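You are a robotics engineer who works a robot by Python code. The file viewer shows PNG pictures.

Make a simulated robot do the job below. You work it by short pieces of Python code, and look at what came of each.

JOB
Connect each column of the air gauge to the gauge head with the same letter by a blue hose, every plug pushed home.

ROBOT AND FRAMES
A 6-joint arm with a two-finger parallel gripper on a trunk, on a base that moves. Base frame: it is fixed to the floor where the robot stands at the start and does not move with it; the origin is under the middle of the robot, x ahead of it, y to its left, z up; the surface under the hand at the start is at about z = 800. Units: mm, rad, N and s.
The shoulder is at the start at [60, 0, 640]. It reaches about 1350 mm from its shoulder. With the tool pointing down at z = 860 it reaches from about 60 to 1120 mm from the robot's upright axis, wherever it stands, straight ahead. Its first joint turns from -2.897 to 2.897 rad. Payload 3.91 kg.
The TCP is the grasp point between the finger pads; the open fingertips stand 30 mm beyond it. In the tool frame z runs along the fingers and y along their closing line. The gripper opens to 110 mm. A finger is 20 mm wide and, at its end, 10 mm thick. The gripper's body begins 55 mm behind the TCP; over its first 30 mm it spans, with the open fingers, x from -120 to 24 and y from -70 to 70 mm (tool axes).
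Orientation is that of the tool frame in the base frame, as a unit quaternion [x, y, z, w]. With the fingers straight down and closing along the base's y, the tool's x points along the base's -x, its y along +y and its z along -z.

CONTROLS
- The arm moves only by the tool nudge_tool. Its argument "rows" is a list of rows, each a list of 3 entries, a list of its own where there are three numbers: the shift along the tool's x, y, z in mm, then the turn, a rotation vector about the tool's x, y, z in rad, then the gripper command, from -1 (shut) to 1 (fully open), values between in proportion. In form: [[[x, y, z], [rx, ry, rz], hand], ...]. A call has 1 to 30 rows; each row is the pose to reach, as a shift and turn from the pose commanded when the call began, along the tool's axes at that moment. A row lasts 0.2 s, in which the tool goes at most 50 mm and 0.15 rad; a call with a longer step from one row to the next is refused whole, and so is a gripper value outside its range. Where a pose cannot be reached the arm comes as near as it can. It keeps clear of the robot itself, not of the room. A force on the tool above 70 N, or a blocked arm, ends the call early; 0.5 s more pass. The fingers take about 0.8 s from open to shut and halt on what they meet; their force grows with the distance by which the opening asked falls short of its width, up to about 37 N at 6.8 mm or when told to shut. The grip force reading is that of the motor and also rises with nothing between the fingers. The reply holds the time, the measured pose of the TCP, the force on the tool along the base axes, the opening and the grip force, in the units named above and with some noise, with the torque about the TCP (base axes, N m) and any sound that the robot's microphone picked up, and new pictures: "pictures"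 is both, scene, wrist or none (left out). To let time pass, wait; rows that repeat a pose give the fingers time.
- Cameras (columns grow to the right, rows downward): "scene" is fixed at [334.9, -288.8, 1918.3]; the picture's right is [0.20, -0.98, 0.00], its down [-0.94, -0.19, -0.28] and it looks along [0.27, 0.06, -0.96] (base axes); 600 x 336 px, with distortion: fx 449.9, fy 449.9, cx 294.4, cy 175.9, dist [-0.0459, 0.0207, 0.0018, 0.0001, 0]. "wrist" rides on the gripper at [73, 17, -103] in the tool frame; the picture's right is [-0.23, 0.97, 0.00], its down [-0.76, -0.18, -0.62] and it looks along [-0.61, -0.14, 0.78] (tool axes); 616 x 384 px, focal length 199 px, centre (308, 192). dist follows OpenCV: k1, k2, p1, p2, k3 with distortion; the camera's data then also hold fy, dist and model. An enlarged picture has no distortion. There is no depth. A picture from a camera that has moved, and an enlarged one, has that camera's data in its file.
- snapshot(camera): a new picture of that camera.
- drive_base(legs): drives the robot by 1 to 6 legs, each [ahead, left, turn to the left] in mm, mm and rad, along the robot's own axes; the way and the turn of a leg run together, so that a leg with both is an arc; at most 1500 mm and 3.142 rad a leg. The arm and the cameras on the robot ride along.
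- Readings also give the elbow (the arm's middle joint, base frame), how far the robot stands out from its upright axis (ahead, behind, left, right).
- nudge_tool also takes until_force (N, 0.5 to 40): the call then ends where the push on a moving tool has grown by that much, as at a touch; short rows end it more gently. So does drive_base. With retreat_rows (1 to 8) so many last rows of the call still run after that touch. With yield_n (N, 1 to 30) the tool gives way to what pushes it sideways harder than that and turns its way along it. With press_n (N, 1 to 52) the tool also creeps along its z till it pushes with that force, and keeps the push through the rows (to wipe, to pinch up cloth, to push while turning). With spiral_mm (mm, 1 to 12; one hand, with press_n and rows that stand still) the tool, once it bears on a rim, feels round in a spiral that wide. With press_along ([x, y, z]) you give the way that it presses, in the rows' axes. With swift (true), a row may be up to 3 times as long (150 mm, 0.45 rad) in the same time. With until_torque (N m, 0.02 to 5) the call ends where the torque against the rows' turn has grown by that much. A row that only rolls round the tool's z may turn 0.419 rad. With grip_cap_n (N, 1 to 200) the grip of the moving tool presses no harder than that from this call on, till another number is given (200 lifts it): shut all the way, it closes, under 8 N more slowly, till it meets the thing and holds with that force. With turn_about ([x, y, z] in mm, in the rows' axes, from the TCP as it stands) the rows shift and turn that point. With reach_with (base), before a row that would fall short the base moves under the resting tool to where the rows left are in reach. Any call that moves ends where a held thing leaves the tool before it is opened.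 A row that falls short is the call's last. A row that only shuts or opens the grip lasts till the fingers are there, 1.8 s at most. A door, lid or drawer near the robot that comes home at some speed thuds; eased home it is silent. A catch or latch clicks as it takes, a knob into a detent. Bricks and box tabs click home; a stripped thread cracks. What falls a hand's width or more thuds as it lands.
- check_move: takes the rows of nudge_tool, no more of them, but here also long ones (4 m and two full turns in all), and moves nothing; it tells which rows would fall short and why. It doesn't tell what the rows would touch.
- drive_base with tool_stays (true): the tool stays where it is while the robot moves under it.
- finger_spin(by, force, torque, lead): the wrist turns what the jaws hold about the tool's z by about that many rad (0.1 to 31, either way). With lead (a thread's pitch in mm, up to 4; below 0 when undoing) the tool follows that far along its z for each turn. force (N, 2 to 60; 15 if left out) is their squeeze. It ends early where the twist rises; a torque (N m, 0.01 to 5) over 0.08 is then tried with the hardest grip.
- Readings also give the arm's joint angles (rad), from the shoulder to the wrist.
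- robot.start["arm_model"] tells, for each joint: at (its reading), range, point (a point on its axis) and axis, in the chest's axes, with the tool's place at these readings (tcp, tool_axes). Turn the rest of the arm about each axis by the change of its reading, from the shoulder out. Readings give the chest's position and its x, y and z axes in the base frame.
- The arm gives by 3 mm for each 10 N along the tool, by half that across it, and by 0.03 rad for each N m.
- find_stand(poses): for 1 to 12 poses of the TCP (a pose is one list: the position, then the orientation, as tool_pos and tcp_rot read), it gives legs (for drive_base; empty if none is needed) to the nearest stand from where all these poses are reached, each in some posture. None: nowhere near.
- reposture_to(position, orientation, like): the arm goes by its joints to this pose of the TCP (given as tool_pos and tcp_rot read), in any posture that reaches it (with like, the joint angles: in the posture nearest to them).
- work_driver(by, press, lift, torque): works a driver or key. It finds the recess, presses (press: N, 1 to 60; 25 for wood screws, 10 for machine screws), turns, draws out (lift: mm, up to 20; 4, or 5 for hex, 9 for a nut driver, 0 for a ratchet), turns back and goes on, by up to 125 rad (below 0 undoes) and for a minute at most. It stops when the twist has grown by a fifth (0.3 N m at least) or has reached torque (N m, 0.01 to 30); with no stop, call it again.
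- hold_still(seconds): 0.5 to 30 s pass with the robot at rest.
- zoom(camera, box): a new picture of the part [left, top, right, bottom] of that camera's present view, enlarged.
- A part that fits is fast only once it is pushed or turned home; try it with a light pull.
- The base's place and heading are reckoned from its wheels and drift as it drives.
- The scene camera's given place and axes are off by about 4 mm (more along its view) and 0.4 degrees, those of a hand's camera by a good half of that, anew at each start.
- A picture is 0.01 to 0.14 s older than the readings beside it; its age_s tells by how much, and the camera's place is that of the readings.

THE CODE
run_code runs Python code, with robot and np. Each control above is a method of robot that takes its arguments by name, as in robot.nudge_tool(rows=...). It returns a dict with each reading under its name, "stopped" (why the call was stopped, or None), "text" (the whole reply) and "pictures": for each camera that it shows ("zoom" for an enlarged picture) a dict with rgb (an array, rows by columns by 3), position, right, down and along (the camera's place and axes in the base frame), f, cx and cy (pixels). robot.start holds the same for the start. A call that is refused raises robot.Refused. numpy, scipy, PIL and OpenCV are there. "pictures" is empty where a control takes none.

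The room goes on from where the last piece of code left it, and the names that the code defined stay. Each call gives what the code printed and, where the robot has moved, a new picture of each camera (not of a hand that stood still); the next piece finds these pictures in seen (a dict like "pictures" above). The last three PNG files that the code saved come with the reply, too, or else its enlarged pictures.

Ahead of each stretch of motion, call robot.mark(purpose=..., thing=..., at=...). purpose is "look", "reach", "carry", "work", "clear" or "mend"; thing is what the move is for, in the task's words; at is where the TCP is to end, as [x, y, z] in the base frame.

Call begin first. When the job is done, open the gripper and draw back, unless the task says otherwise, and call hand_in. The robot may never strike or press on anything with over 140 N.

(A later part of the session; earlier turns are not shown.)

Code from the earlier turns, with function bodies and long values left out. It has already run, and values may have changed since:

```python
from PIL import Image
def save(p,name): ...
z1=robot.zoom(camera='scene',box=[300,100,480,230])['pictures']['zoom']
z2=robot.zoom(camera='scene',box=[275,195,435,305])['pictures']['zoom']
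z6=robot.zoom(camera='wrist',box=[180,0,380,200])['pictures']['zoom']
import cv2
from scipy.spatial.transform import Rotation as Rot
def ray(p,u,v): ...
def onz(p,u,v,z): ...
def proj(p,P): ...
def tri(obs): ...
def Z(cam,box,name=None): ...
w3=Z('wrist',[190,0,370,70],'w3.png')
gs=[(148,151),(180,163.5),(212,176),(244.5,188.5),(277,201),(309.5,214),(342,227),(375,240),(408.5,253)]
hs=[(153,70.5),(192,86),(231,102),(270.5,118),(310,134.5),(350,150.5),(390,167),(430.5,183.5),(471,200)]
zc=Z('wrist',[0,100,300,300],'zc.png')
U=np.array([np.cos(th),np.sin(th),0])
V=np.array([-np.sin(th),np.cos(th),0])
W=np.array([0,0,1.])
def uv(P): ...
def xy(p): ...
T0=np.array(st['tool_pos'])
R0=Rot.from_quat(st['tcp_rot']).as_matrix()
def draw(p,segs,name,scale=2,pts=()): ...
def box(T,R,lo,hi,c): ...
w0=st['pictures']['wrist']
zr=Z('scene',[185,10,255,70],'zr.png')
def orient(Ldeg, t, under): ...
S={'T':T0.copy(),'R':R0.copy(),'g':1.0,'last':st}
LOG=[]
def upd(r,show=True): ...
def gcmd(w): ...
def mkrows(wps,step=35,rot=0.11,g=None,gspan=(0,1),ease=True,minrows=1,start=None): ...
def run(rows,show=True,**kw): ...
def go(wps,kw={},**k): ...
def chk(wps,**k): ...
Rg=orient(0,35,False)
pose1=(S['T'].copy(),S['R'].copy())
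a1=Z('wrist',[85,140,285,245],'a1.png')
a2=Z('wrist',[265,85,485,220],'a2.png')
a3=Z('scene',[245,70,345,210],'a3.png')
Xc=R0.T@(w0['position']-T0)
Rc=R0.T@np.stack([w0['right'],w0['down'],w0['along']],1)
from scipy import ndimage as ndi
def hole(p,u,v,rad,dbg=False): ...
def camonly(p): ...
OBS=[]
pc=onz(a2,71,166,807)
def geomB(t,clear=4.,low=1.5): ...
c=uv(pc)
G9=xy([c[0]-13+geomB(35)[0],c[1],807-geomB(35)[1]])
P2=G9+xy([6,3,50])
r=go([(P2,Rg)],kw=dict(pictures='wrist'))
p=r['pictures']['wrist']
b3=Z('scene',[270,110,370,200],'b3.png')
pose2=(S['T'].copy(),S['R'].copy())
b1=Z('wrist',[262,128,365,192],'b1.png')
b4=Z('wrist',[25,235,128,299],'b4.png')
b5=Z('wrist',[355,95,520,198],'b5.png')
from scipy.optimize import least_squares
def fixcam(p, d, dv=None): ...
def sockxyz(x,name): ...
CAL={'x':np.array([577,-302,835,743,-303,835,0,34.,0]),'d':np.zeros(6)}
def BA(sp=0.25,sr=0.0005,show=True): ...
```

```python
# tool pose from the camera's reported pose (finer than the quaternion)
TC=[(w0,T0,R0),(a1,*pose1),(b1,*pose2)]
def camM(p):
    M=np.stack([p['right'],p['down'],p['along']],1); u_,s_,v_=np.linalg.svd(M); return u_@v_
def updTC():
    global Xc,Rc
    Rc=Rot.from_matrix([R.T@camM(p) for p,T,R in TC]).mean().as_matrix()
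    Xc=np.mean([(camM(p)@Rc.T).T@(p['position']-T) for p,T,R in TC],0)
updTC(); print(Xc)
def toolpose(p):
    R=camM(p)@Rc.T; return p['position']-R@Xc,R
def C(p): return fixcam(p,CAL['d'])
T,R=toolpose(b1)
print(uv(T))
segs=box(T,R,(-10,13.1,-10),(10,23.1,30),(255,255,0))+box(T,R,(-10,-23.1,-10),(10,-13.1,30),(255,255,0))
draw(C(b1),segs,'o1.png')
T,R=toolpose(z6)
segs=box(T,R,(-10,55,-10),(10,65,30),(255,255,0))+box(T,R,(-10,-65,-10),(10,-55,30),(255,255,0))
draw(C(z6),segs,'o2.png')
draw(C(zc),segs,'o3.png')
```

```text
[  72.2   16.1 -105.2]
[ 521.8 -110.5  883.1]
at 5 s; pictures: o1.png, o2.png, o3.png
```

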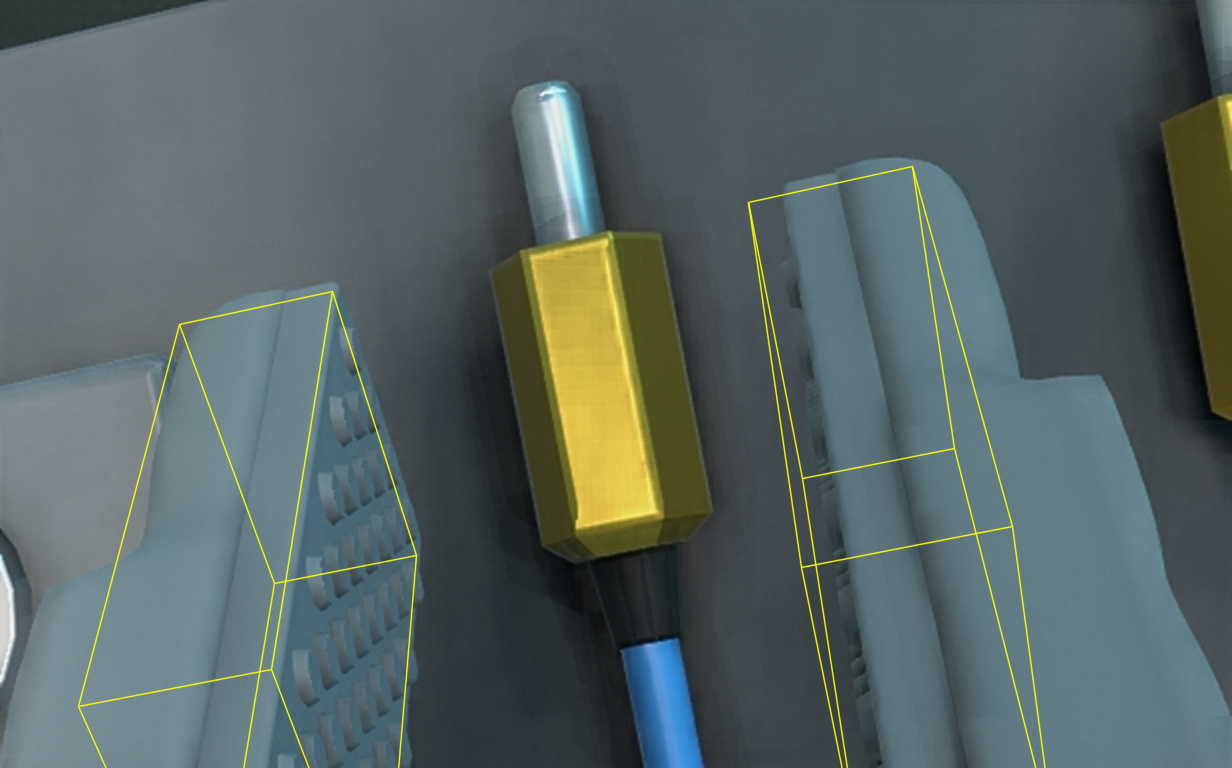

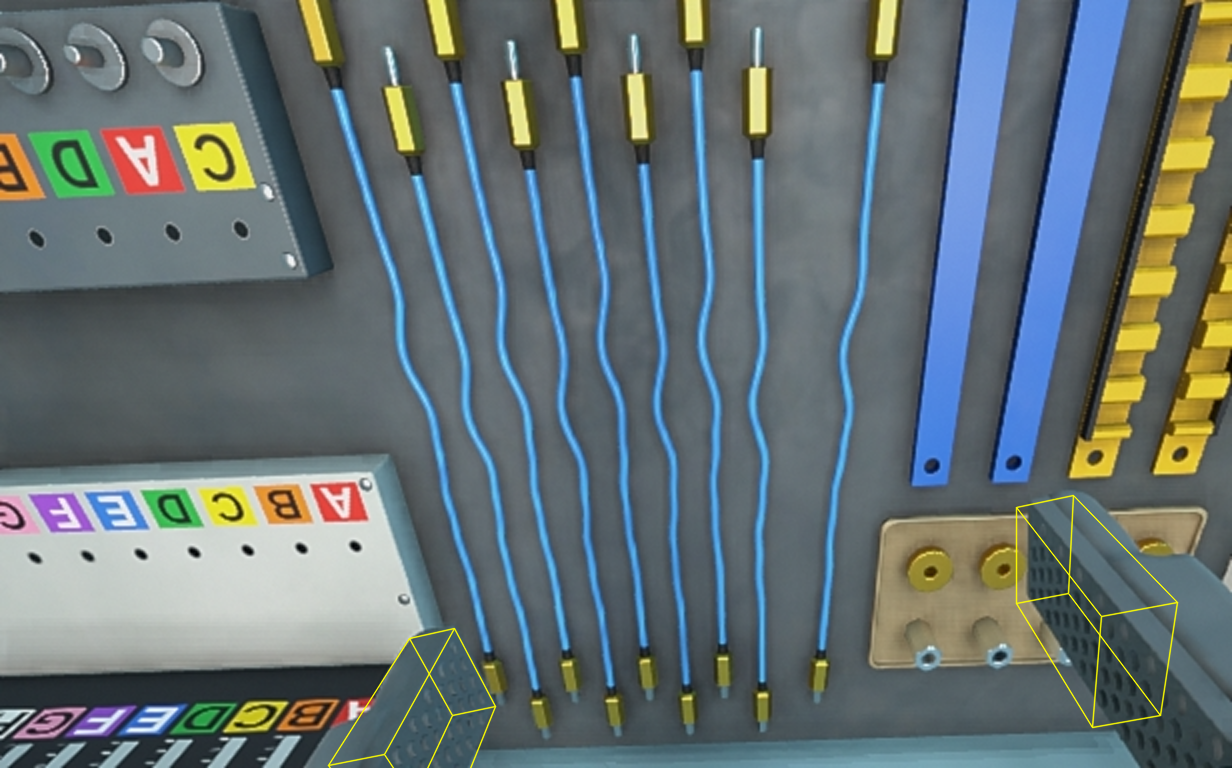

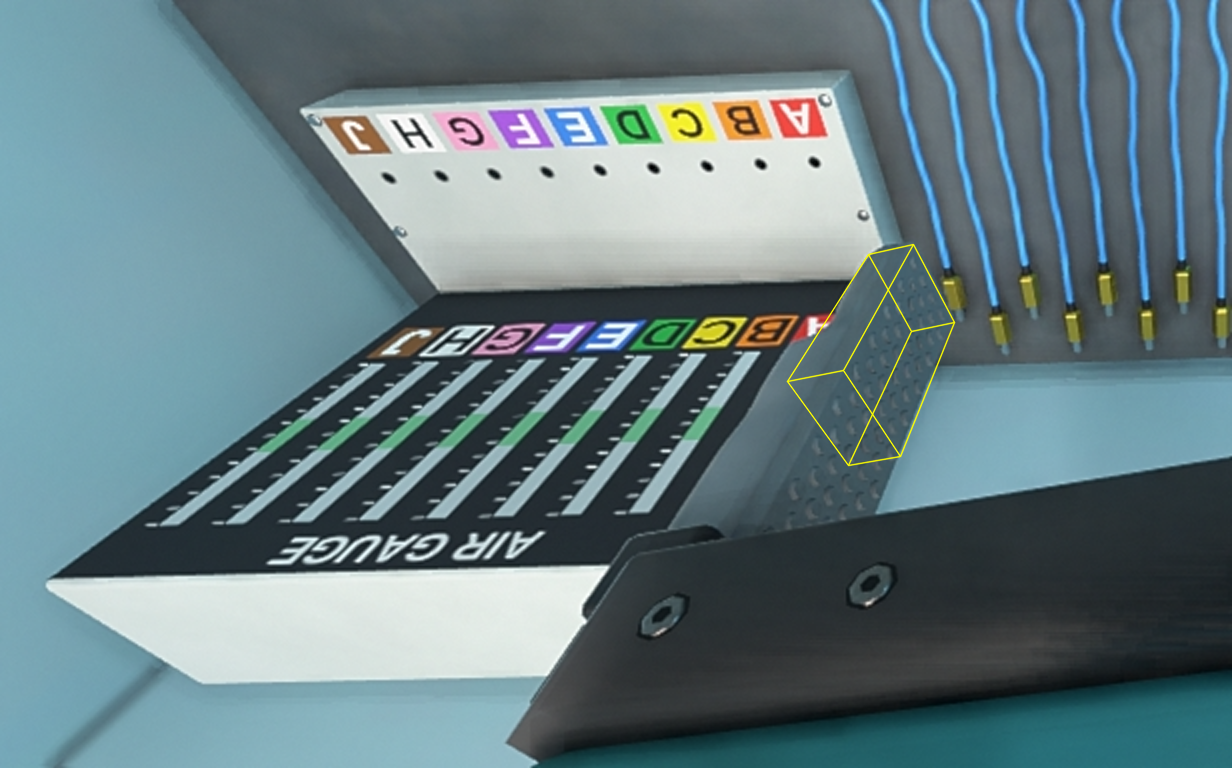

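```python
FOBS=[(camonly(b1),-1,26.2,169.5,141.5,1.5),(camonly(b1),1,26.2,392.5,92,1.5),(camonly(z6),1,110,515,250.5,1.0),(camonly(zc),-1,110,457,121.5,1.0)]
def BA(sp=0.25,sr=0.0005,show=True):
    vids=sorted({o[0] for o in OBS}); nv=len(vids)
    def res(z):
        x=z[:9]; d=z[9:15]; dv=z[16:].reshape(nv,6); r=[]; cache={}
        for vid,p,name,u,v in OBS:
            if id(p) not in cache: cache[id(p)]=fixcam(p,d,dv[vids.index(vid)])
            r+=list((proj(cache[id(p)],sockxyz(x,name))-[u,v])/0.4)
        for p,sg,w,u,v,sd in FOBS:
            T,R=toolpose(p); r+=list((proj(fixcam(p,d),T+R@[10,sg*(w/2+z[15]),30])-[u,v])/(sd*2))
        return np.r_[r,d[:3]/2.0,d[3:]/0.004,(dv[:,:3]/sp).ravel(),(dv[:,3:]/sr).ravel(),(x[7]-34)/0.1,(z[15]-0.8)/0.4]
    z0=np.r_[CAL['x'],CAL['d'],0.8,np.concatenate([CAL.get('dv',{}).get(v,np.zeros(6)) for v in vids])]
    s=least_squares(res,z0,x_scale=np.r_[np.ones(6),1e-3,0.1,1e-3,[1,1,1,1e-3,1e-3,1e-3],1,[1,1,1,1e-3,1e-3,1e-3]*nv],loss='soft_l1',f_scale=3,max_nfev=15)
    CAL['x']=s.x[:9]; CAL['d']=s.x[9:15]; CAL['dv']=dict(zip(vids,s.x[16:].reshape(nv,6)))
    sd=np.sqrt(np.diag(np.linalg.inv(s.jac.T@s.jac)))
    if show:
        with np.printoptions(precision=2):
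            k=np.array([1]*6+[1000,1,1000]+[1,1,1,1000,1000,1000,1])
            print('x,d',s.x[:16]*k); print('sd ',sd[:16]*k); print('rms px',0.4*np.sqrt(np.mean(s.fun[:2*len(OBS)]**2)),'fing',s.fun[2*len(OBS):2*len(OBS)+2*len(FOBS)])
            for v in vids[-6:]: print(v,CAL['dv'][v]*[1,1,1,1000,1000,1000])
BA()
def projN(p,P):
    d=np.asarray(P,float)-p['position']; zz=d@p['along']
    return np.stack([p['cx']+p['f']*(d@p['right'])/zz,p['cy']+p['f']*(d@p['down'])/zz],-1)
def plugpts(F,a,roll,up):
    e2=up-a*(up@a); e2/=np.linalg.norm(e2); e1=np.cross(e2,a)
    def ring(s,r,n=6,ph=roll):
        t=ph+np.arange(n)*2*np.pi/n; return F+s*a+r*(np.outer(np.cos(t),e1)+np.outer(np.sin(t),e2))
    return dict(hex=np.vstack([ring(0,7.5),ring(-24,7.5),ring(-26,5.2)]),pin=np.vstack([ring(0,3,24),ring(13.5,3,24),ring(15,2,24)]),boot=np.vstack([ring(-26,4.1,24),ring(-34,2.8,24)]))
def drawplug(p,F,a,roll=0,up=W,name='o1.png',scale=2,extra=()):
    m=plugpts(F,a,roll,up); segs=list(extra); h=m['hex']
    for i in range(6):
        j=(i+1)%6; segs+=[(h[i],h[j],(255,0,0)),(h[6+i],h[6+j],(255,0,0)),(h[i],h[6+i],(255,0,0))]
    for k in('pin','boot'):
        idx=cv2.convexHull(projN(p,m[k]).astype(np.float32),returnPoints=False).ravel()
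        segs+=[(m[k][i],m[k][j],(0,255,0)) for i,j in zip(idx,np.roll(idx,1))]
    draw(p,segs,name,scale)
def draw(p,segs,name,scale=2,pts=()):
    im=cv2.resize(p['rgb'],None,fx=scale,fy=scale,interpolation=cv2.INTER_CUBIC).copy()
    f=lambda a:tuple(np.round((proj(p,a)*scale-.5)*16).clip(-1e6,1e6).astype(int).tolist())
    for a,b,c in segs: cv2.line(im,f(a),f(b),c,1,cv2.LINE_AA,4)
    for a,c in pts: cv2.drawMarker(im,tuple(x//16 for x in f(a)),c,cv2.MARKER_CROSS,9,1)
    Image.fromarray(im).save(name)
def yellow(p):
    im=cv2.GaussianBlur(p['rgb'].astype(np.float32),(0,0),0.8); r,g,b=im[...,0],im[...,1],im[...,2]
    return ((0.5*(r+g)-b)/(0.5*(r+g)+b+10))
def ycontour(p,seed,thr=0.13):
    from skimage import measure
def contour(p,seed,thr=0.13):
    y=yellow(p); k=3
    Y=cv2.resize(y,None,fx=k,fy=k,interpolation=cv2.INTER_LINEAR)>thr
    Y=ndi.binary_opening(Y,iterations=3)
    lab,n=ndi.label(Y); sx,sy=int(seed[0]*k),int(seed[1]*k)
    idx=ndi.distance_transform_edt(lab==0,return_distances=False,return_indices=True)
    sx=np.clip(sx,0,Y.shape[1]-1); sy=np.clip(sy,0,Y.shape[0]-1)
    l=lab[idx[0][sy,sx],idx[1][sy,sx]]
    c=max(cv2.findContours((lab==l).astype(np.uint8),cv2.RETR_EXTERNAL,cv2.CHAIN_APPROX_NONE)[0],key=len)[:,0,:]
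    return (c[::6]+.5)/k
def sdist(poly,pts):
    h=cv2.convexHull(poly.astype(np.float32),returnPoints=False).ravel(); P=poly[h]; E=np.roll(P,-1,0)-P
    N=np.stack([E[:,1],-E[:,0]],1); N/=np.linalg.norm(N,axis=1)[:,None]+1e-9
    N*=np.sign(((P-P.mean(0))*N).sum(1))[:,None]
    return ((pts[:,None,:]-P[None])*N[None]).sum(2).max(1)
def fitlying(p,F0,az0,zfix=None,name='o1.png'):
    # plug lying level; F0 face centre (base), az0 pin azimuth in the task frame (deg)
    q=C(p); dirn=lambda az,el=0:(np.cos(az)*U+np.sin(az)*V)*np.cos(el)+W*np.sin(el)
    c=contour(p,proj(q,F0-12*dirn(np.radians(az0)))); best=None
    cen=onz(q,*c.mean(0),F0[2]); F0=cen+12.5*dirn(np.radians(az0))
    for r0 in (0,0.35,-0.35):
        def res(z):
            r=sdist(projN(q,plugpts(z[:3],dirn(z[3]),z[4],W)['hex']),c)
            return np.r_[r,(z[2]-F0[2])*(100 if zfix else 0.05)]
        s=least_squares(res,np.r_[F0,np.radians(az0),r0],loss='cauchy',f_scale=1.0,x_scale=[1,1,3,.03,.1])
        if best is None or s.cost<best.cost: best=s
    z=best.x; print('face',uv(z[:3]),'az %.1f roll %.1f medres %.2f'%(np.degrees(z[3]),np.degrees(z[4]),np.median(abs(best.fun))))
    if name: drawplug(q,z[:3],dirn(z[3]),z[4],name=name)
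    return z[:3],np.degrees(z[3])
F,az=fitlying(b1,xy([490,-113,807]),180)
F,az=fitlying(b1,xy([490,-113,807]),180,zfix=True)
for u_,v_ in [(489,-56),(526,-27),(489,1),(526,30)]: fitlying(b5,xy([u_,v_,807]),180,name=None)
```

```text
x,d [ 573.58 -304.32  835.58  738.45 -304.19  835.21    1.71   34.      1.3    -1.67   -0.72    0.53    4.51   -2.69    1.35    0.92]
sd  [0.69 0.68 1.2  0.87 0.9  1.54 1.64 0.07 1.99 0.28 0.3  0.98 2.05 1.2  1.45 0.23]
rms px 0.13771380929237914 fing [-0.07 -0.06  0.01  0.33 -0.3  -0.01  0.18 -0.48]
0 [-0.01 -0.08 -0.01 -0.03  0.    0.45]
1 [-0.09 -0.16  0.24 -0.55  0.17 -0.16]
2 [ 0.11  0.26 -0.23  0.31 -0.05 -0.24]
face [ 487.6 -115.5  804.9] az 180.2 roll -7.0 medres 0.15
face [ 487.8 -115.3  807. ] az 180.1 roll -9.5 medres 0.15
face [487.8 -58.9 807.7] az 180.1 roll -3.5 medres 0.27
face [521.5 -29.3 805. ] az 180.5 roll 5.3 medres 0.27
face [487.5  -1.8 806.7] az 179.9 roll -3.3 medres 0.24
face [521.3  26.1 807.7] az 180.3 roll 5.2 medres 0.31
at 5 s; pictures: o1.png
```

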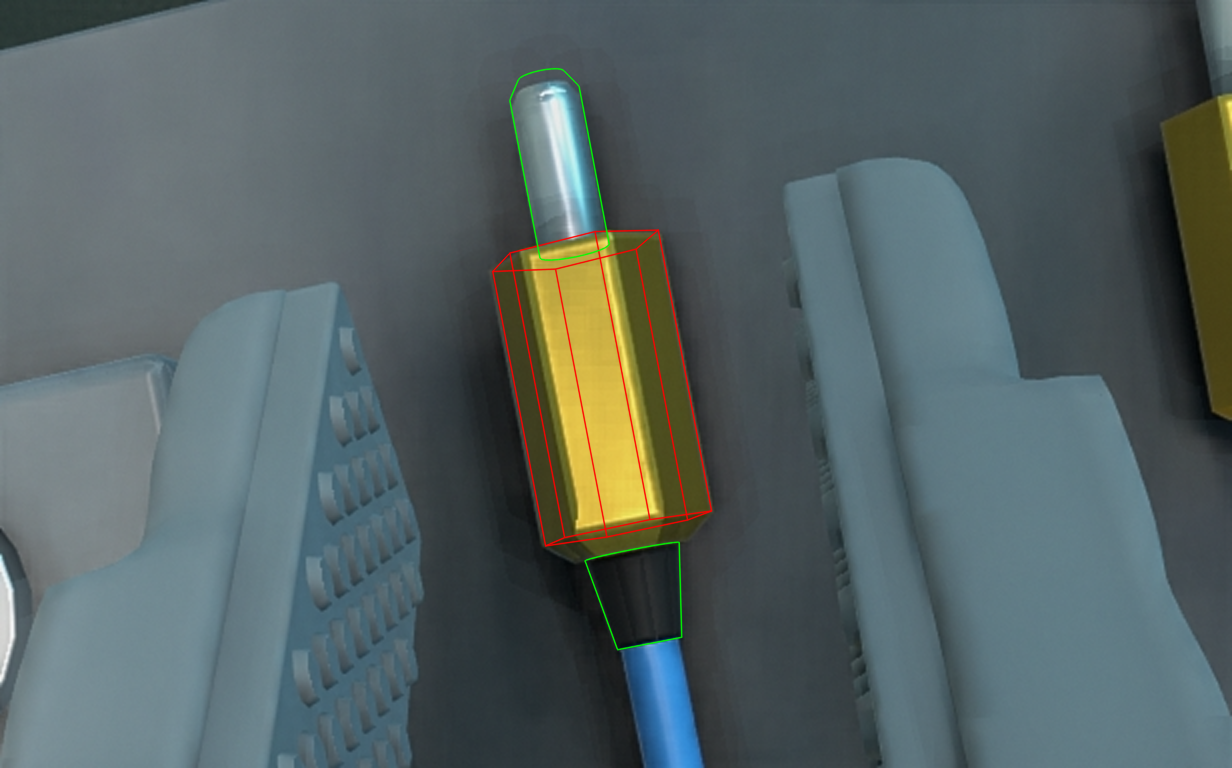

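```python
def upd(r,show=True):
    S['last']=r; T=np.array(r['tool_pos'],float); R=Rot.from_quat(r['tcp_rot']).as_matrix()
    S['Tr'],S['Rr']=T,R
    p=r['pictures'].get('wrist') if r.get('pictures') else None
    if p is None: p=robot.snapshot(camera='wrist')['pictures']['wrist']
    S['w']=p; TC.append((camonly(p),T,R))
    S['T'],S['R']=toolpose(p)
    LOG.append({k:v for k,v in r.items() if k not in('pictures',)})
    if show: print('t',r['t'],'uv',uv(S['T']),'(rd',uv(T-S['T']),') F',uv(r['wrist_force']),'w',r['grip_width'],'gf',r['grasp_force'],'J',r['joint angles'],'stop',r['stopped'])
    return r
S['T'],S['R']=toolpose(b1)
G9=xy([517.1,-115.4,831.8])
r=go([(G9+[0,0,9],Rg)],step=20)
r=go([(G9-[0,0,4],Rg)],step=2,ease=False,kw=dict(until_force=2.5,pictures='wrist'))
print(r['text'])
c1=Z('wrist',[262,118,365,182],'c1.png')
```

```text
t 5.9 uv [ 518.5 -115.5  840.6] (rd [ 0.3 -1.7  1.2] ) F [0.  0.4 0.7] w 26.1 gf 0.0 J [0.412, 0.063, 0.0, 1.997, -0.127, 1.676, -0.199] stop None
  rows 4 err [ 1.4 -0.1 -0.2] mrad [ 3.5 -4.3  7. ]
t 6.8 uv [ 518.4 -114.8  841.5] (rd [ 0.1 -1.   0.2] ) F [ 0.3 -0.  -0.6] w 26.2 gf 0.1 J [0.41, 0.063, 0.0, 1.997, -0.126, 1.672, -0.197] stop stopped in row 2: the force on the tool changed by as much as was asked; the commanded pose now lies on the row's line, as far along as the tool got
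  rows 7 err [ 1.3  0.6 13.7] mrad [ 0.1 -4.4  6.9]
t: 6.8
tool_pos: [486.3, -213.9, 841.7]
tcp_rot: [0.088, 0.95, 0.028, -0.298]
wrist_force: [0.3, -0.1, -0.6]
wrist_torque: [0.01, -0.01, 0.04]
grip_width: 26.2
grasp_force: 0.1
joint angles: [0.41, 0.063, 0.0, 1.997, -0.126, 1.672, -0.197]
elbow: [138.3, -32.4, 1228.0]
joints allow a turn about the tool's z of: [3.142, -2.793]
robot x, y, heading: [-1.0, -0.5, 0.002]
stands out: [670.0, 305.0, 305.0, 306.0]
chest position: [60.4, -0.5, 638.6]
chest axes: [[1.0, 0.0001, -0.003], [-0.0001, 1.0, 0.0009], [0.003, -0.0009, 1.0]]
stopped in row 2: the force on the tool changed by as much as was asked; the commanded pose now lies on the row's line, as far along as the tool got
at 7 s; pictures: scene, wrist, c1.png
```

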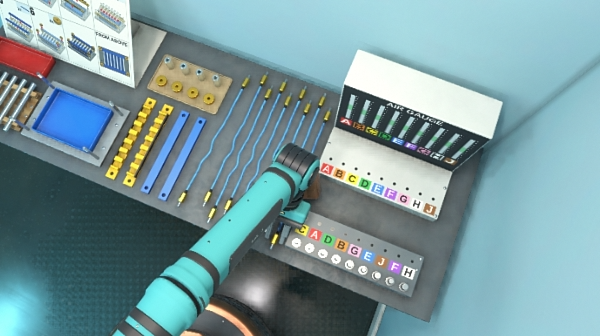

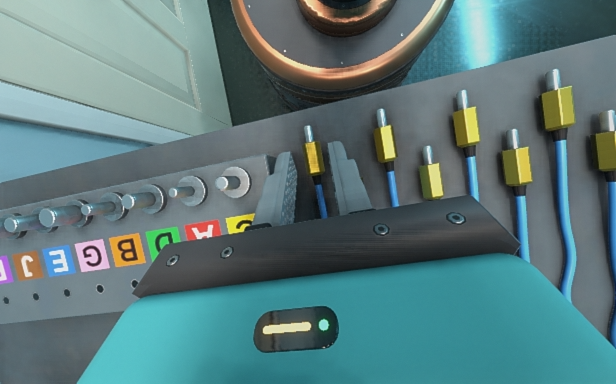

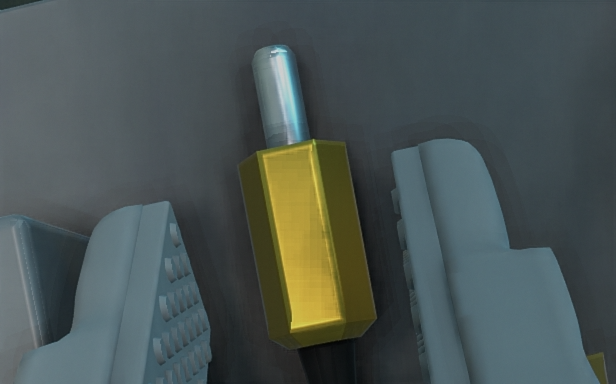

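```python
c2=Z('wrist',[215,145,318,235],'c2.png')
c3=Z('scene',[262,170,342,250],'c3.png')
q=C(c1); print('plate corner',uv(onz(q,11,217,835.5)),uv(onz(q,32,345,835.5)))
T,R=toolpose(c1)
def onx(p,u,v,x):
    T,R=toolpose(p); o,d=ray(C(p),u,v); o=R.T@(o-T); d=R.T@d; return o+d*(x-o[0])/d[0]
for pt in [(510,250),(552,249),(580,350),(470,145)]: print(onx(c1,*pt,10),onx(c1,*pt,6))
for pt in [(345,212),(372,208)]: print(onx(S['w'],*pt,10))
F,az=fitlying(c1,xy([488,-115,806.5]),180,name=None)
print(Rot.from_matrix(S['R']@Rg.T).as_rotvec()*1000)
```

```text
plate corner [ 493.4 -145.1  835.5] [ 508.3 -145.5  835.5]
[10.  23.9  2.1] [ 6.  24.5  8.8]
[10.  27.9  0.6] [ 6.  28.7  7.3]
[ 10.   27.1 -17.2] [  6.   27.9 -11.6]
[10.  23.1 27.6] [ 6.  23.6 36. ]
[ 10.   16.3 -41.4]
[ 10.   27.8 -41.7]
face [ 487.5 -114.5  805.9] az 180.2 roll -6.4 medres 0.29
[-0.7 -4.4  6.9]
at 7 s; pictures: c2.png, c3.png
```

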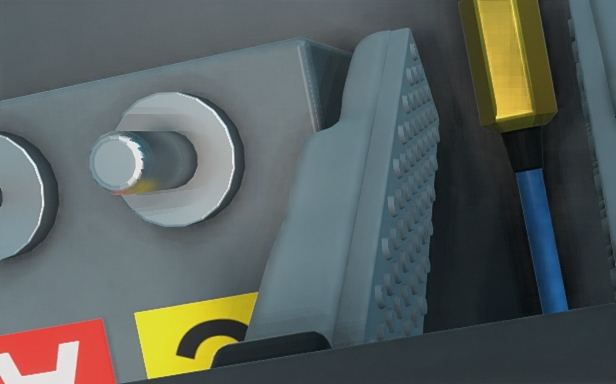

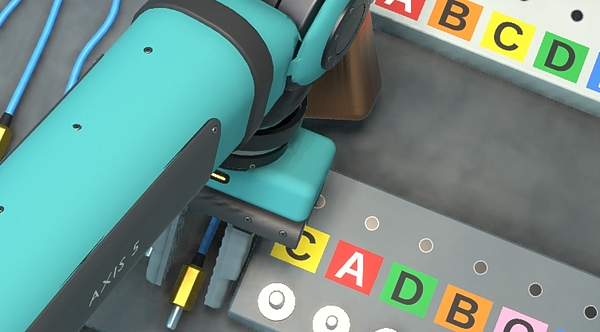

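```python
G9=xy([516.9,-114.5,831.3])
rows=mkrows([(G9-[0,0,4],Rg)],step=2,ease=False,g=gcmd(20),gspan=(0,0.01))
rows=[[[0,0,0],[0,0,0],gcmd(20)]]+rows
r=run(rows,until_force=4,pictures='wrist')
print(r['text'])
c1=Z('wrist',[262,118,365,182],'c1.png')
F,az=fitlying(c1,xy([488,-115,806.5]),180,name=None)
print('in tool',S['R'].T@(F-S['T']),'rel',uv(F-S['T']))
```

```text
t 9.1 uv [ 516.6 -113.5  833.9] (rd [ 1.1 -2.   1.6] ) F [-0.2  0.1  0.9] w 20.3 gf 0.0 J [0.412, 0.063, 0.0, 2.007, -0.12, 1.656, -0.188] stop stopped in row 8: the force on the tool changed by as much as was asked; the commanded pose now lies on the row's line, as far along as the tool got
t: 9.1
tool_pos: [485.6, -213.4, 835.5]
tcp_rot: [0.094, 0.951, 0.029, -0.295]
wrist_force: [-0.2, 0.1, 0.9]
wrist_torque: [0.0, -0.09, 0.0]
grip_width: 20.3
grasp_force: 0.0
joint angles: [0.412, 0.063, 0.0, 2.007, -0.12, 1.656, -0.188]
elbow: [136.8, -33.7, 1227.7]
joints allow a turn about the tool's z of: [3.142, -2.793]
robot x, y, heading: [-1.0, -0.5, 0.002]
stands out: [667.0, 305.0, 305.0, 307.0]
chest position: [60.4, -0.5, 638.6]
chest axes: [[1.0, 0.0, -0.0029], [0.0, 1.0, 0.0009], [0.0029, -0.0009, 1.0]]
stopped in row 8: the force on the tool changed by as much as was asked; the commanded pose now lies on the row's line, as far along as the tool got
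face [ 487.5 -113.4  805.6] az 179.5 roll -1.7 medres 0.60
in tool [ 8.1 -0.1 39.8] rel [-29.1   0.1 -28.3]
at 9 s; pictures: scene, wrist, c1.png
```

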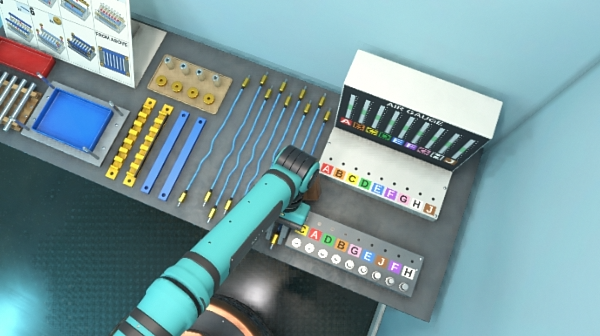

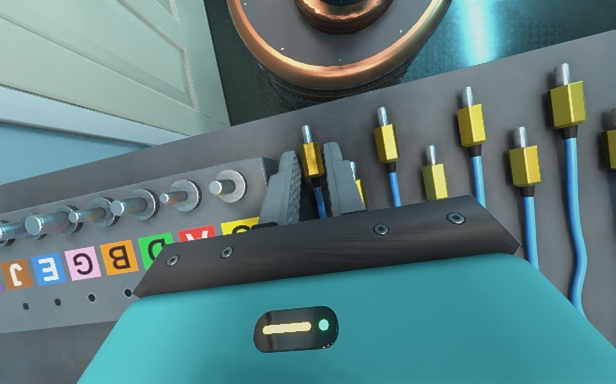

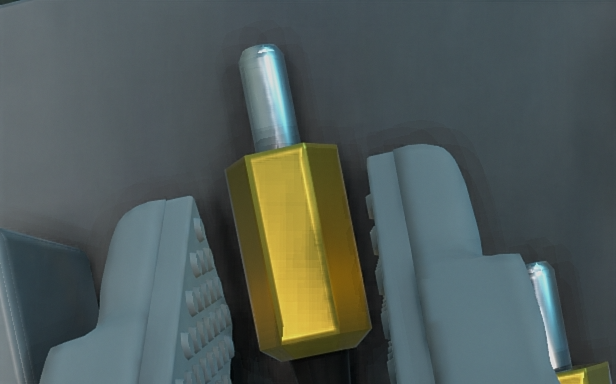

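```python
SOBS=[]
for i,q in enumerate(gs):
    h=hole(z1,*q,3.6); SOBS.append((camonly(z1),('g',i),h[0],h[1]))
for i,q in enumerate(hs):
    SOBS.append((camonly(z2),('h',i),q[0]+.3,q[1]+.3))
def SBA():
    def res(d):
        r=[]
        for p,name,u,v in SOBS:
            P=sockxyz(CAL['x'],name) if isinstance(name,tuple) else name
            r+=list((proj(fixcam(p,d),P)-[u,v])/(0.5 if isinstance(name,tuple) else 3))
        return np.r_[r,d[:3]/[4,4,6],d[3:]/0.007]
    s=least_squares(res,np.zeros(6),x_scale=[1,1,1,1e-3,1e-3,1e-3]); CAL['ds']=s.x
    print('scene',s.x*[1,1,1,1e3,1e3,1e3],np.sqrt(np.mean(s.fun[:-6]**2)))
SBA()
def CS(p): return fixcam(p,CAL['ds'])
c3=Z('scene',[285,150,345,215],'c3.png')
T,R=S['T'],S['R']
draw(CS(c3),box(T,R,(-120,-70,-85),(24,70,-55),(255,0,0)),'o1.png')
draw(CS(zr),box(T0,R0,(-120,-70,-85),(24,70,-55),(255,0,0)),'o2.png')
print('gauge corner',uv(onz(CS(z1),108,181,835.3)),uv(onz(CS(z1),419,305,835.3)),uv(onz(CS(z1),159,70,835.3)))
print('head corners',[uv(onz(CS(z2),*q,835.5)) for q in [(137,39),(509,187),(89,152),(470,306)]])
```

```text
scene [ -2.5   0.9  -1.8 -10.2  -0.6   1. ] 0.32121320413578236
gauge corner [ 694.4 -142.4  835.3] [ 693.5 -465.   835.3] [ 823.8 -146.7  835.3]
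head corners [array([ 592.6, -146.4,  835.5]), array([ 594.9, -464.5,  835.5]), array([ 492.8, -145.8,  835.5]), array([ 496.4, -464.9,  835.5])]
at 9 s; pictures: c3.png, o1.png, o2.png
```

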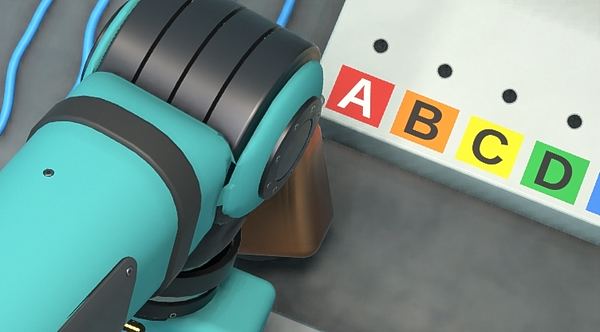

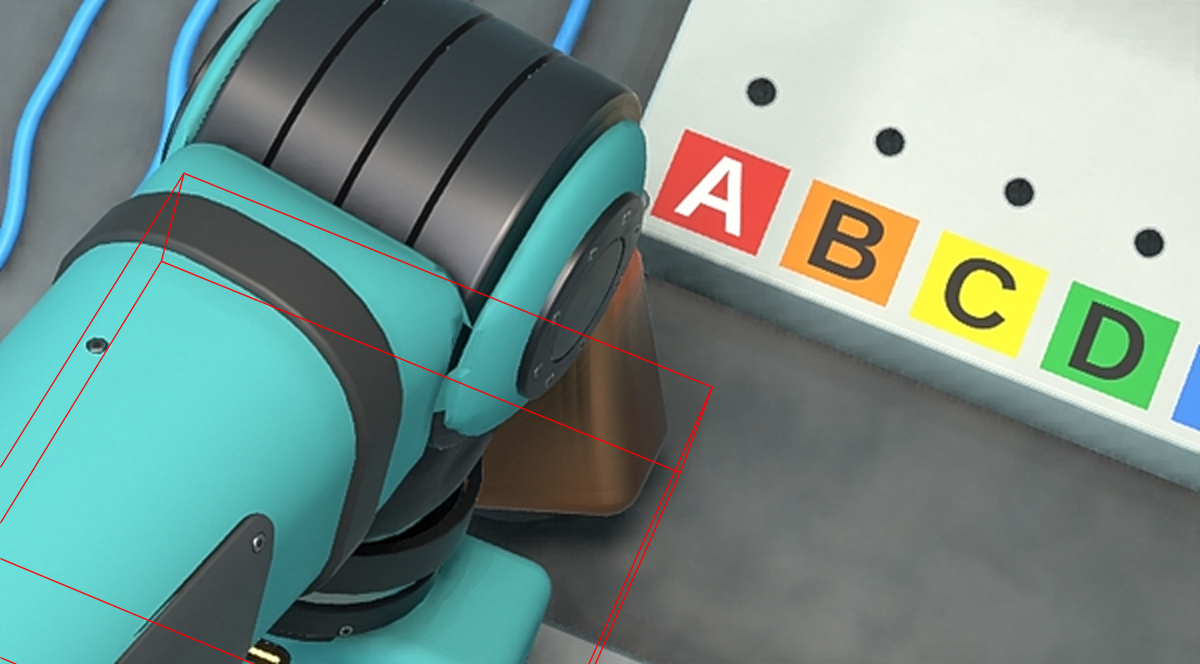

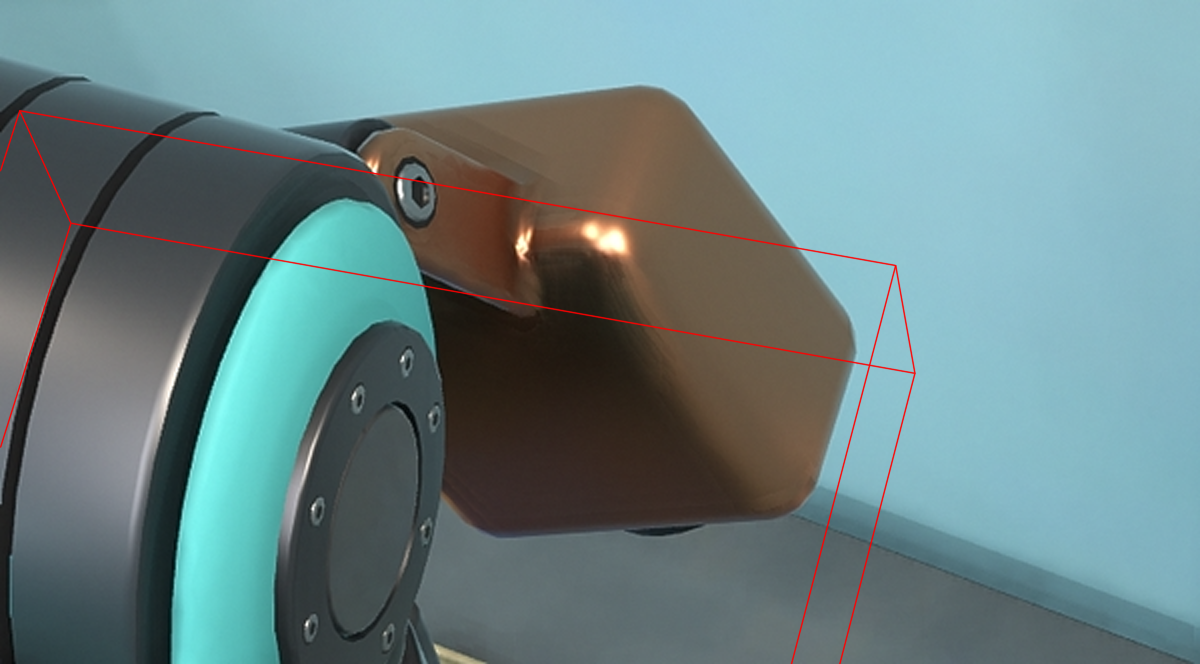

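```python
import itertools
SIL=[(zr,T0,R0,[(190,60),(250,52),(320,43),(340,48),(380,105),(425,163),(428,178),(418,215),(405,250),(392,259),(300,265),(250,268),(235,262)]),
 (c3,S['T'],S['R'],[(320,126),(325,160),(330,195),(333,215),(326,238),(315,256),(280,257),(245,254)]),
 (a3,*pose1,[(340,127),(345,155),(350,182),(346,197),(338,203),(315,200),(300,196)]),
 (b3,*pose2,[(295,212),(300,245),(303,280),(299,298),(290,307),(260,307),(240,304)])]
def bcorn(z,rr=0):
    Rb=Rot.from_euler('ZY',[z[0],z[1]]).as_matrix()
    c=Rot.from_euler('Z',z[0]).apply([-z[2],z[7],z[3]])
    return np.array([c+Rb@(np.array(s)*(z[4:7]/2-rr)) for s in itertools.product([-1,1],repeat=3)])
def pdist(poly,pts):
    h=cv2.convexHull(poly.astype(np.float32)); return np.array([-cv2.pointPolygonTest(h,(float(a),float(b)),True) for a,b in pts])
def res(z):
    r=[]
    for p,T,R,pts in SIL:
        q=CS(p); P=T+bcorn(z,5)@R.T; sc=q['f']/((P.mean(0)-q['position'])@q['along'])
        r+=list(pdist(projN(q,P),pts)/sc-5)
    return np.r_[r,z[7]*0.3,(z[4:7]-45)*0.02]
best=None
for b in (0.4,0.6,0.8):
    s=least_squares(res,[0.3,b,100,-100,45,45,45,0],diff_step=1e-3,x_scale=[.02,.02,1,1,1,1,1,1])
    print(s.cost,s.x*[57.3,57.3,1,1,1,1,1,1])
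    if best is None or s.cost<best.cost: best=s
BZ=best.x; BROWN=bcorn(BZ); print(BROWN)
print(np.array([uv(S['T']+S['R']@c) for c in BROWN]))
```

```text
364.7632413443585 [ 18.8  10.3 103.1 -87.4  40.1  59.1  59.4   3.8]
315.90854657815936 [ 31.3  19.  100.6 -85.4  47.1  62.3  49.6  27.9]
146.74613738659858 [ 14.8  53.2 100.6 -91.2 128.   56.2  45.    2.5]
[[-145.1  -64.9  -53.4]
 [-110.3  -55.7  -26.4]
 [-159.5  -10.6  -53.4]
 [-124.7   -1.3  -26.4]
 [ -71.   -45.3 -155.9]
 [ -36.2  -36.1 -129. ]
 [ -85.4    9.1 -155.9]
 [ -50.6   18.3 -129. ]]
[[ 666.3 -179.3  796.3]
 [ 622.4 -169.8  793.6]
 [ 678.5 -124.9  788.2]
 [ 634.6 -115.5  785.6]
 [ 662.9 -159.7  922.8]
 [ 619.  -150.2  920.1]
 [ 675.1 -105.4  914.7]
 [ 631.2  -95.9  912. ]]
at 9 s; pictures: none, as the robot has not moved
```

```python
def trit(obs):
    A=np.zeros((3,3));b=np.zeros(3);rs=[]
    for p,(T,R),u,v in obs:
        o,d=ray(CS(p),u,v); rs.append((R.T@(o-T),R.T@d))
    for o,d in rs:
        M=np.eye(3)-np.outer(d,d);A+=M;b+=M@o
    P=np.linalg.solve(A,b)
    return P,[round(float(np.linalg.norm(np.cross(P-o,d))),1) for o,d in rs]
pc3=(S['T'],S['R']); ps0=(T0,R0)
for n,o in {'B':[(zr,ps0,428,170),(c3,pc3,333,218),(a3,pose1,350,185),(b3,pose2,303,283)],
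            'C':[(zr,ps0,402,256),(c3,pc3,319,255),(a3,pose1,344,201),(b3,pose2,297,304)],
            'A':[(zr,ps0,333,42),(c3,pc3,320,124),(a3,pose1,340,126),(b3,pose2,295,210)]}.items():
    P,e=trit(o); print(n,P,e,uv(S['T']+S['R']@P))
```

```text
B [-120.8  -62.6  -60.4] [1.8, 2.7, 2.6, 0.9] [ 650.1 -176.8  815.8]
C [-83.7 -64.8 -70.2] [2.6, 1.1, 4.3, 2.2] [ 625.  -179.   844.7]
A [-123.9  -39.5 -113.5] [3.1, 2.4, 1.4, 2.1] [ 682.7 -154.   858. ]
at 9 s; pictures: none, as the robot has not moved
```

```python
def rel(d,g=None):
    return [(S['R'].T@np.array(d,float)).round(2).tolist(),[0,0,0],S['g'] if g is None else g]
d=xy([0.3,0,-2.7])
r=run([rel(d),rel(d,-1),rel(d,-1),rel(d,-1)],pictures='wrist')
c1=Z('wrist',[262,118,365,182],'c1.png')
F,az=fitlying(c1,xy([488,-115,806.5]),180)
print('in tool',S['R'].T@(F-S['T']),'rel',uv(F-S['T']), r['wrist_torque'])
```

```text
t 10.2 uv [ 517.1 -113.4  834.7] (rd [ 0.8 -1.3 -0.5] ) F [-1.1 -0.6  7.8] w 13.3 gf 37.0 J [0.412, 0.066, 0.0, 2.007, -0.122, 1.655, -0.187] stop None
face [ 487.2 -113.9  806.6] az 179.0 roll 35.1 medres 1.10
in tool [ 8.8 -0.5 40.1] rel [-29.9  -0.5 -28.1] [-0.03, -0.35, 0.01]
at 10 s; pictures: scene, wrist, c1.png, o1.png
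```

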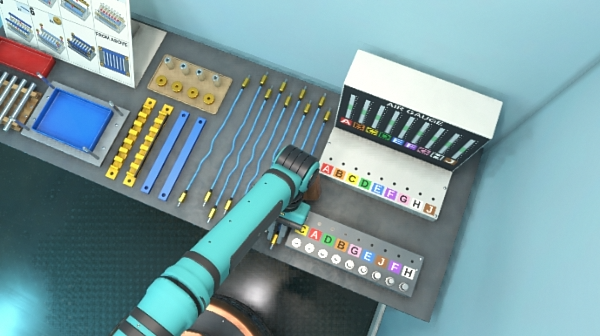

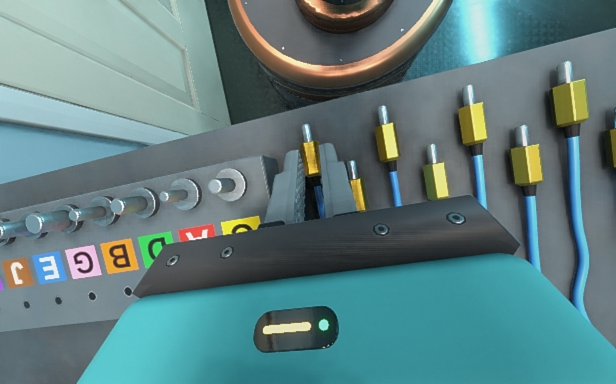

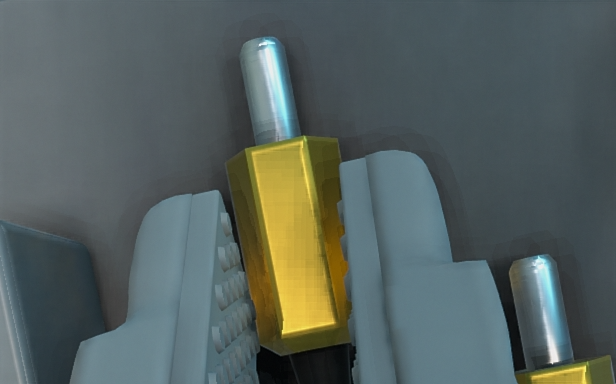

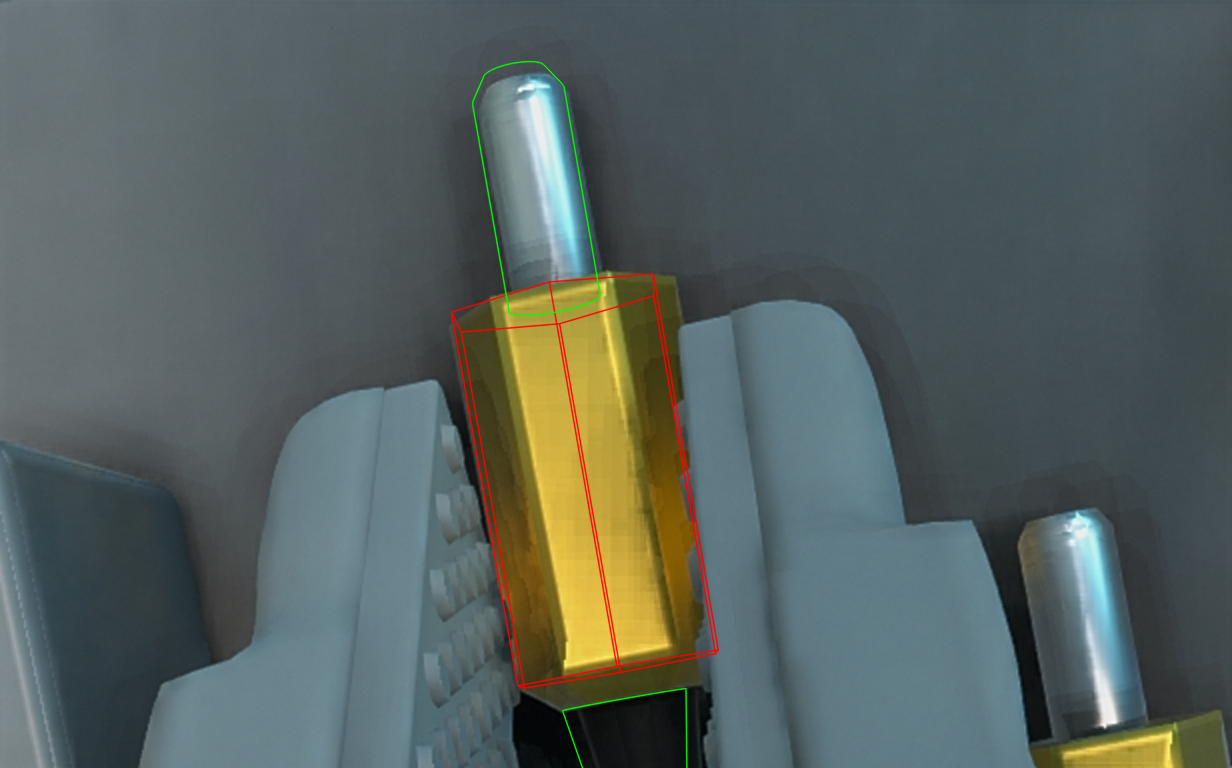

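```python
d1=Z('wrist',[420,50,616,195],'d1.png')
d2=Z('wrist',[0,150,200,330],'d2.png')
Ptop=onz(C(c1),1,221,835.5); o,d=ray(C(c1),85,245)
t=((Ptop-o)[:2]@d[:2])/(d[:2]@d[:2]); print('plate corner',uv(Ptop),'foot',uv(o+t*d))
def cen(p,F):
    c=contour(p,proj(C(p),F)); M=cv2.moments(cv2.convexHull(c.astype(np.float32))); return M['m10']/M['m00'],M['m01']/M['m00']
for u_,v_,ps in [(500,-1.8,[a2,b5,d1]),(534,26,[w3,a2,b5,d1]),(500,55,[a2,b5,d1]),(534,-29,[w3,b5,d1]),(534,83,[w3,a2])]:
    Fc=xy([u_,v_,807]); P,e=tri([(C(p),*cen(p,Fc)) for p in ps]); print(uv(P),e)
```

```text
plate corner [ 493.4 -142.3  835.5] foot [ 493.3 -142.3  804. ]
[500.1  -1.4 808.8] [0.6, 1.2, 1.1]
[534.2  27.8 807.9] [0.5, 0.3, 1.2, 1.3]
[500.1  55.  809.6] [0.6, 0.8, 0.9]
[533.7 -28.8 806.5] [0.8, 1.0, 1.6]
[534.4  84.7 807. ] [0.2, 0.2]
at 10 s; pictures: d1.png, d2.png
```

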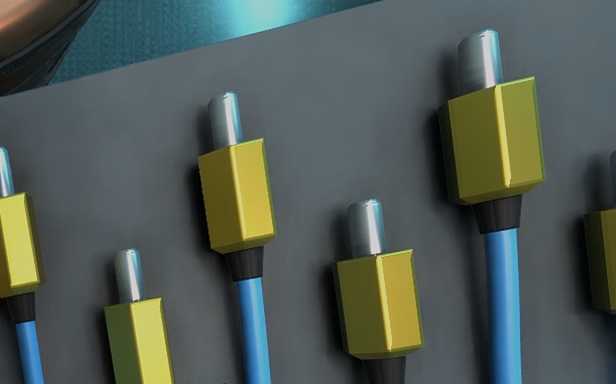

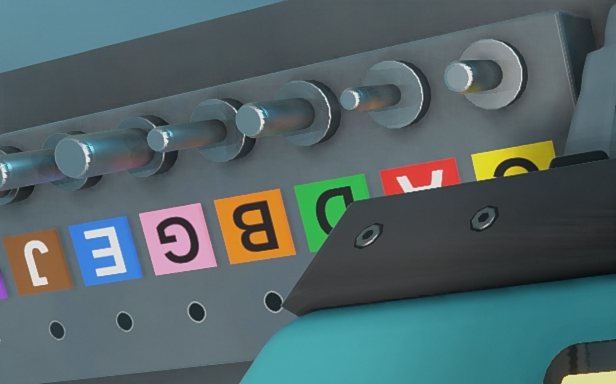

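```python
def addholes(vid,p,names,tol=2.5):
    q=C(p); cam=camonly(p); n=0
    for nm in names:
        P=sockxyz(CAL['x'],nm); dep=(P-q['position'])@q['along']
        if dep<30: continue
        c=proj(q,P); rad=3.6*q['f']/dep
        h=hole(p,c[0],c[1],rad)
        if h is None: continue
        e=uv(onz(q,h[0],h[1],P[2])-P)
        ring=projN(q,P+3.5*np.stack([np.cos(np.arange(24)*np.pi/12),np.sin(np.arange(24)*np.pi/12),np.zeros(24)],1)); ev=np.sqrt(2*np.linalg.eigvalsh(np.cov(ring.T,bias=True)))
        ok=np.hypot(h[0]-c[0],h[1]-c[1])<tol*q['f']/dep and 0.8<h[2]/ev[1]<1.15 and 0.7<h[3]/ev[0]<1.25
        print(nm,'off',e[:2],'size %.2f %.2f'%(h[2]/ev[1],h[3]/ev[0]),'ok' if ok else 'REJ')
        if ok: OBS.append((vid,cam,nm,h[0],h[1])); n+=1
    return n
addholes(3,d2,[('h',i) for i in range(3,7)],tol=4)
BA(sp=0.7,sr=0.002)
for p,T,R in TC:
    Tc,Rcc=toolpose(p); print(uv(T-Tc), uv(Rot.from_matrix(R@Rcc.T).as_rotvec())*1000)
```

```text
('h', 3) off [-0.9  1.5] size 0.94 0.90 ok
('h', 4) off [-0.9  1.5] size 0.93 0.90 ok
('h', 5) off [-0.9  1.6] size 0.94 0.90 ok
('h', 6) off [-1.   1.9] size 0.92 0.89 ok
x,d [ 573.53 -304.51  835.19  738.56 -304.32  834.8     1.74   34.02    1.8    -1.78   -0.76    0.28    3.75   -1.93    1.48    0.95]
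sd  [0.95 0.92 1.61 1.14 1.15 1.92 2.83 0.08 3.12 0.34 0.47 1.19 2.84 1.85 2.7  0.24]
rms px 0.09678919152688445 fing [-0.09 -0.12  0.01  0.27 -0.4  -0.01  0.22 -0.53]
0 [-0.2  -0.05  0.01 -0.07  0.72  0.77]
1 [-0.17 -0.07  0.11 -0.65  0.5  -0.48]
2 [ 0.16  0.62 -0.35  0.4  -0.   -1.04]
3 [ 0.21 -0.49  0.23 -0.13 -0.4   0.47]
[-0.7 -0.1 -0.7] [-1.5  1.   1.4]
[ 1.2 -0.2  0.5] [-0.9 -0.7 -0.5]
[-0.2  0.2 -0.4] [ 1.1 -0.6 -1.4]
[ 0.3 -1.7  1.2] [-1.5  1.6  0.1]
[ 0.1 -1.   0.2] [0.6 1.6 2.7]
[ 1.1 -2.   1.6] [-0.9  3.4  3.1]
[ 0.8 -1.3 -0.5] [-2.4 -1.1  2.1]
at 10 s; pictures: none, as the robot has not moved
```

```python
def SK(k,i): return sockxyz(CAL['x'],(k,i))
robot.mark(purpose='carry',thing='first blue hose to column J',at=(SK('g',8)+[0,0,30]).tolist())
wp=[(xy([515,-113,875]),Rg),(xy([485,-108,980]),orient(0,15,False)),(xy([470,-105,1075]),orient(180,15,True))]
chk(wp)
r=go(wp,step=30,kw=dict(pictures='both'))
e1=Z('scene',[200,90,400,280],'e1.png')
e2=Z('wrist',[262,118,365,182],'e2.png')
```

```text
every row is in reach
t 13.1 uv [ 475.6 -104.4 1071.3] (rd [ 0.4 -0.8  0.9] ) F [-0.2  0.3 -0.5] w 13.3 gf 36.7 J [0.506, -0.356, 0.0, 1.901, 0.08, 1.36, -0.318] stop None
  rows 12 err [ 5.6  0.6 -3.7] mrad [ 3.3 10.5 -3.5]
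at 13 s; pictures: scene, wrist, e1.png, e2.png
```

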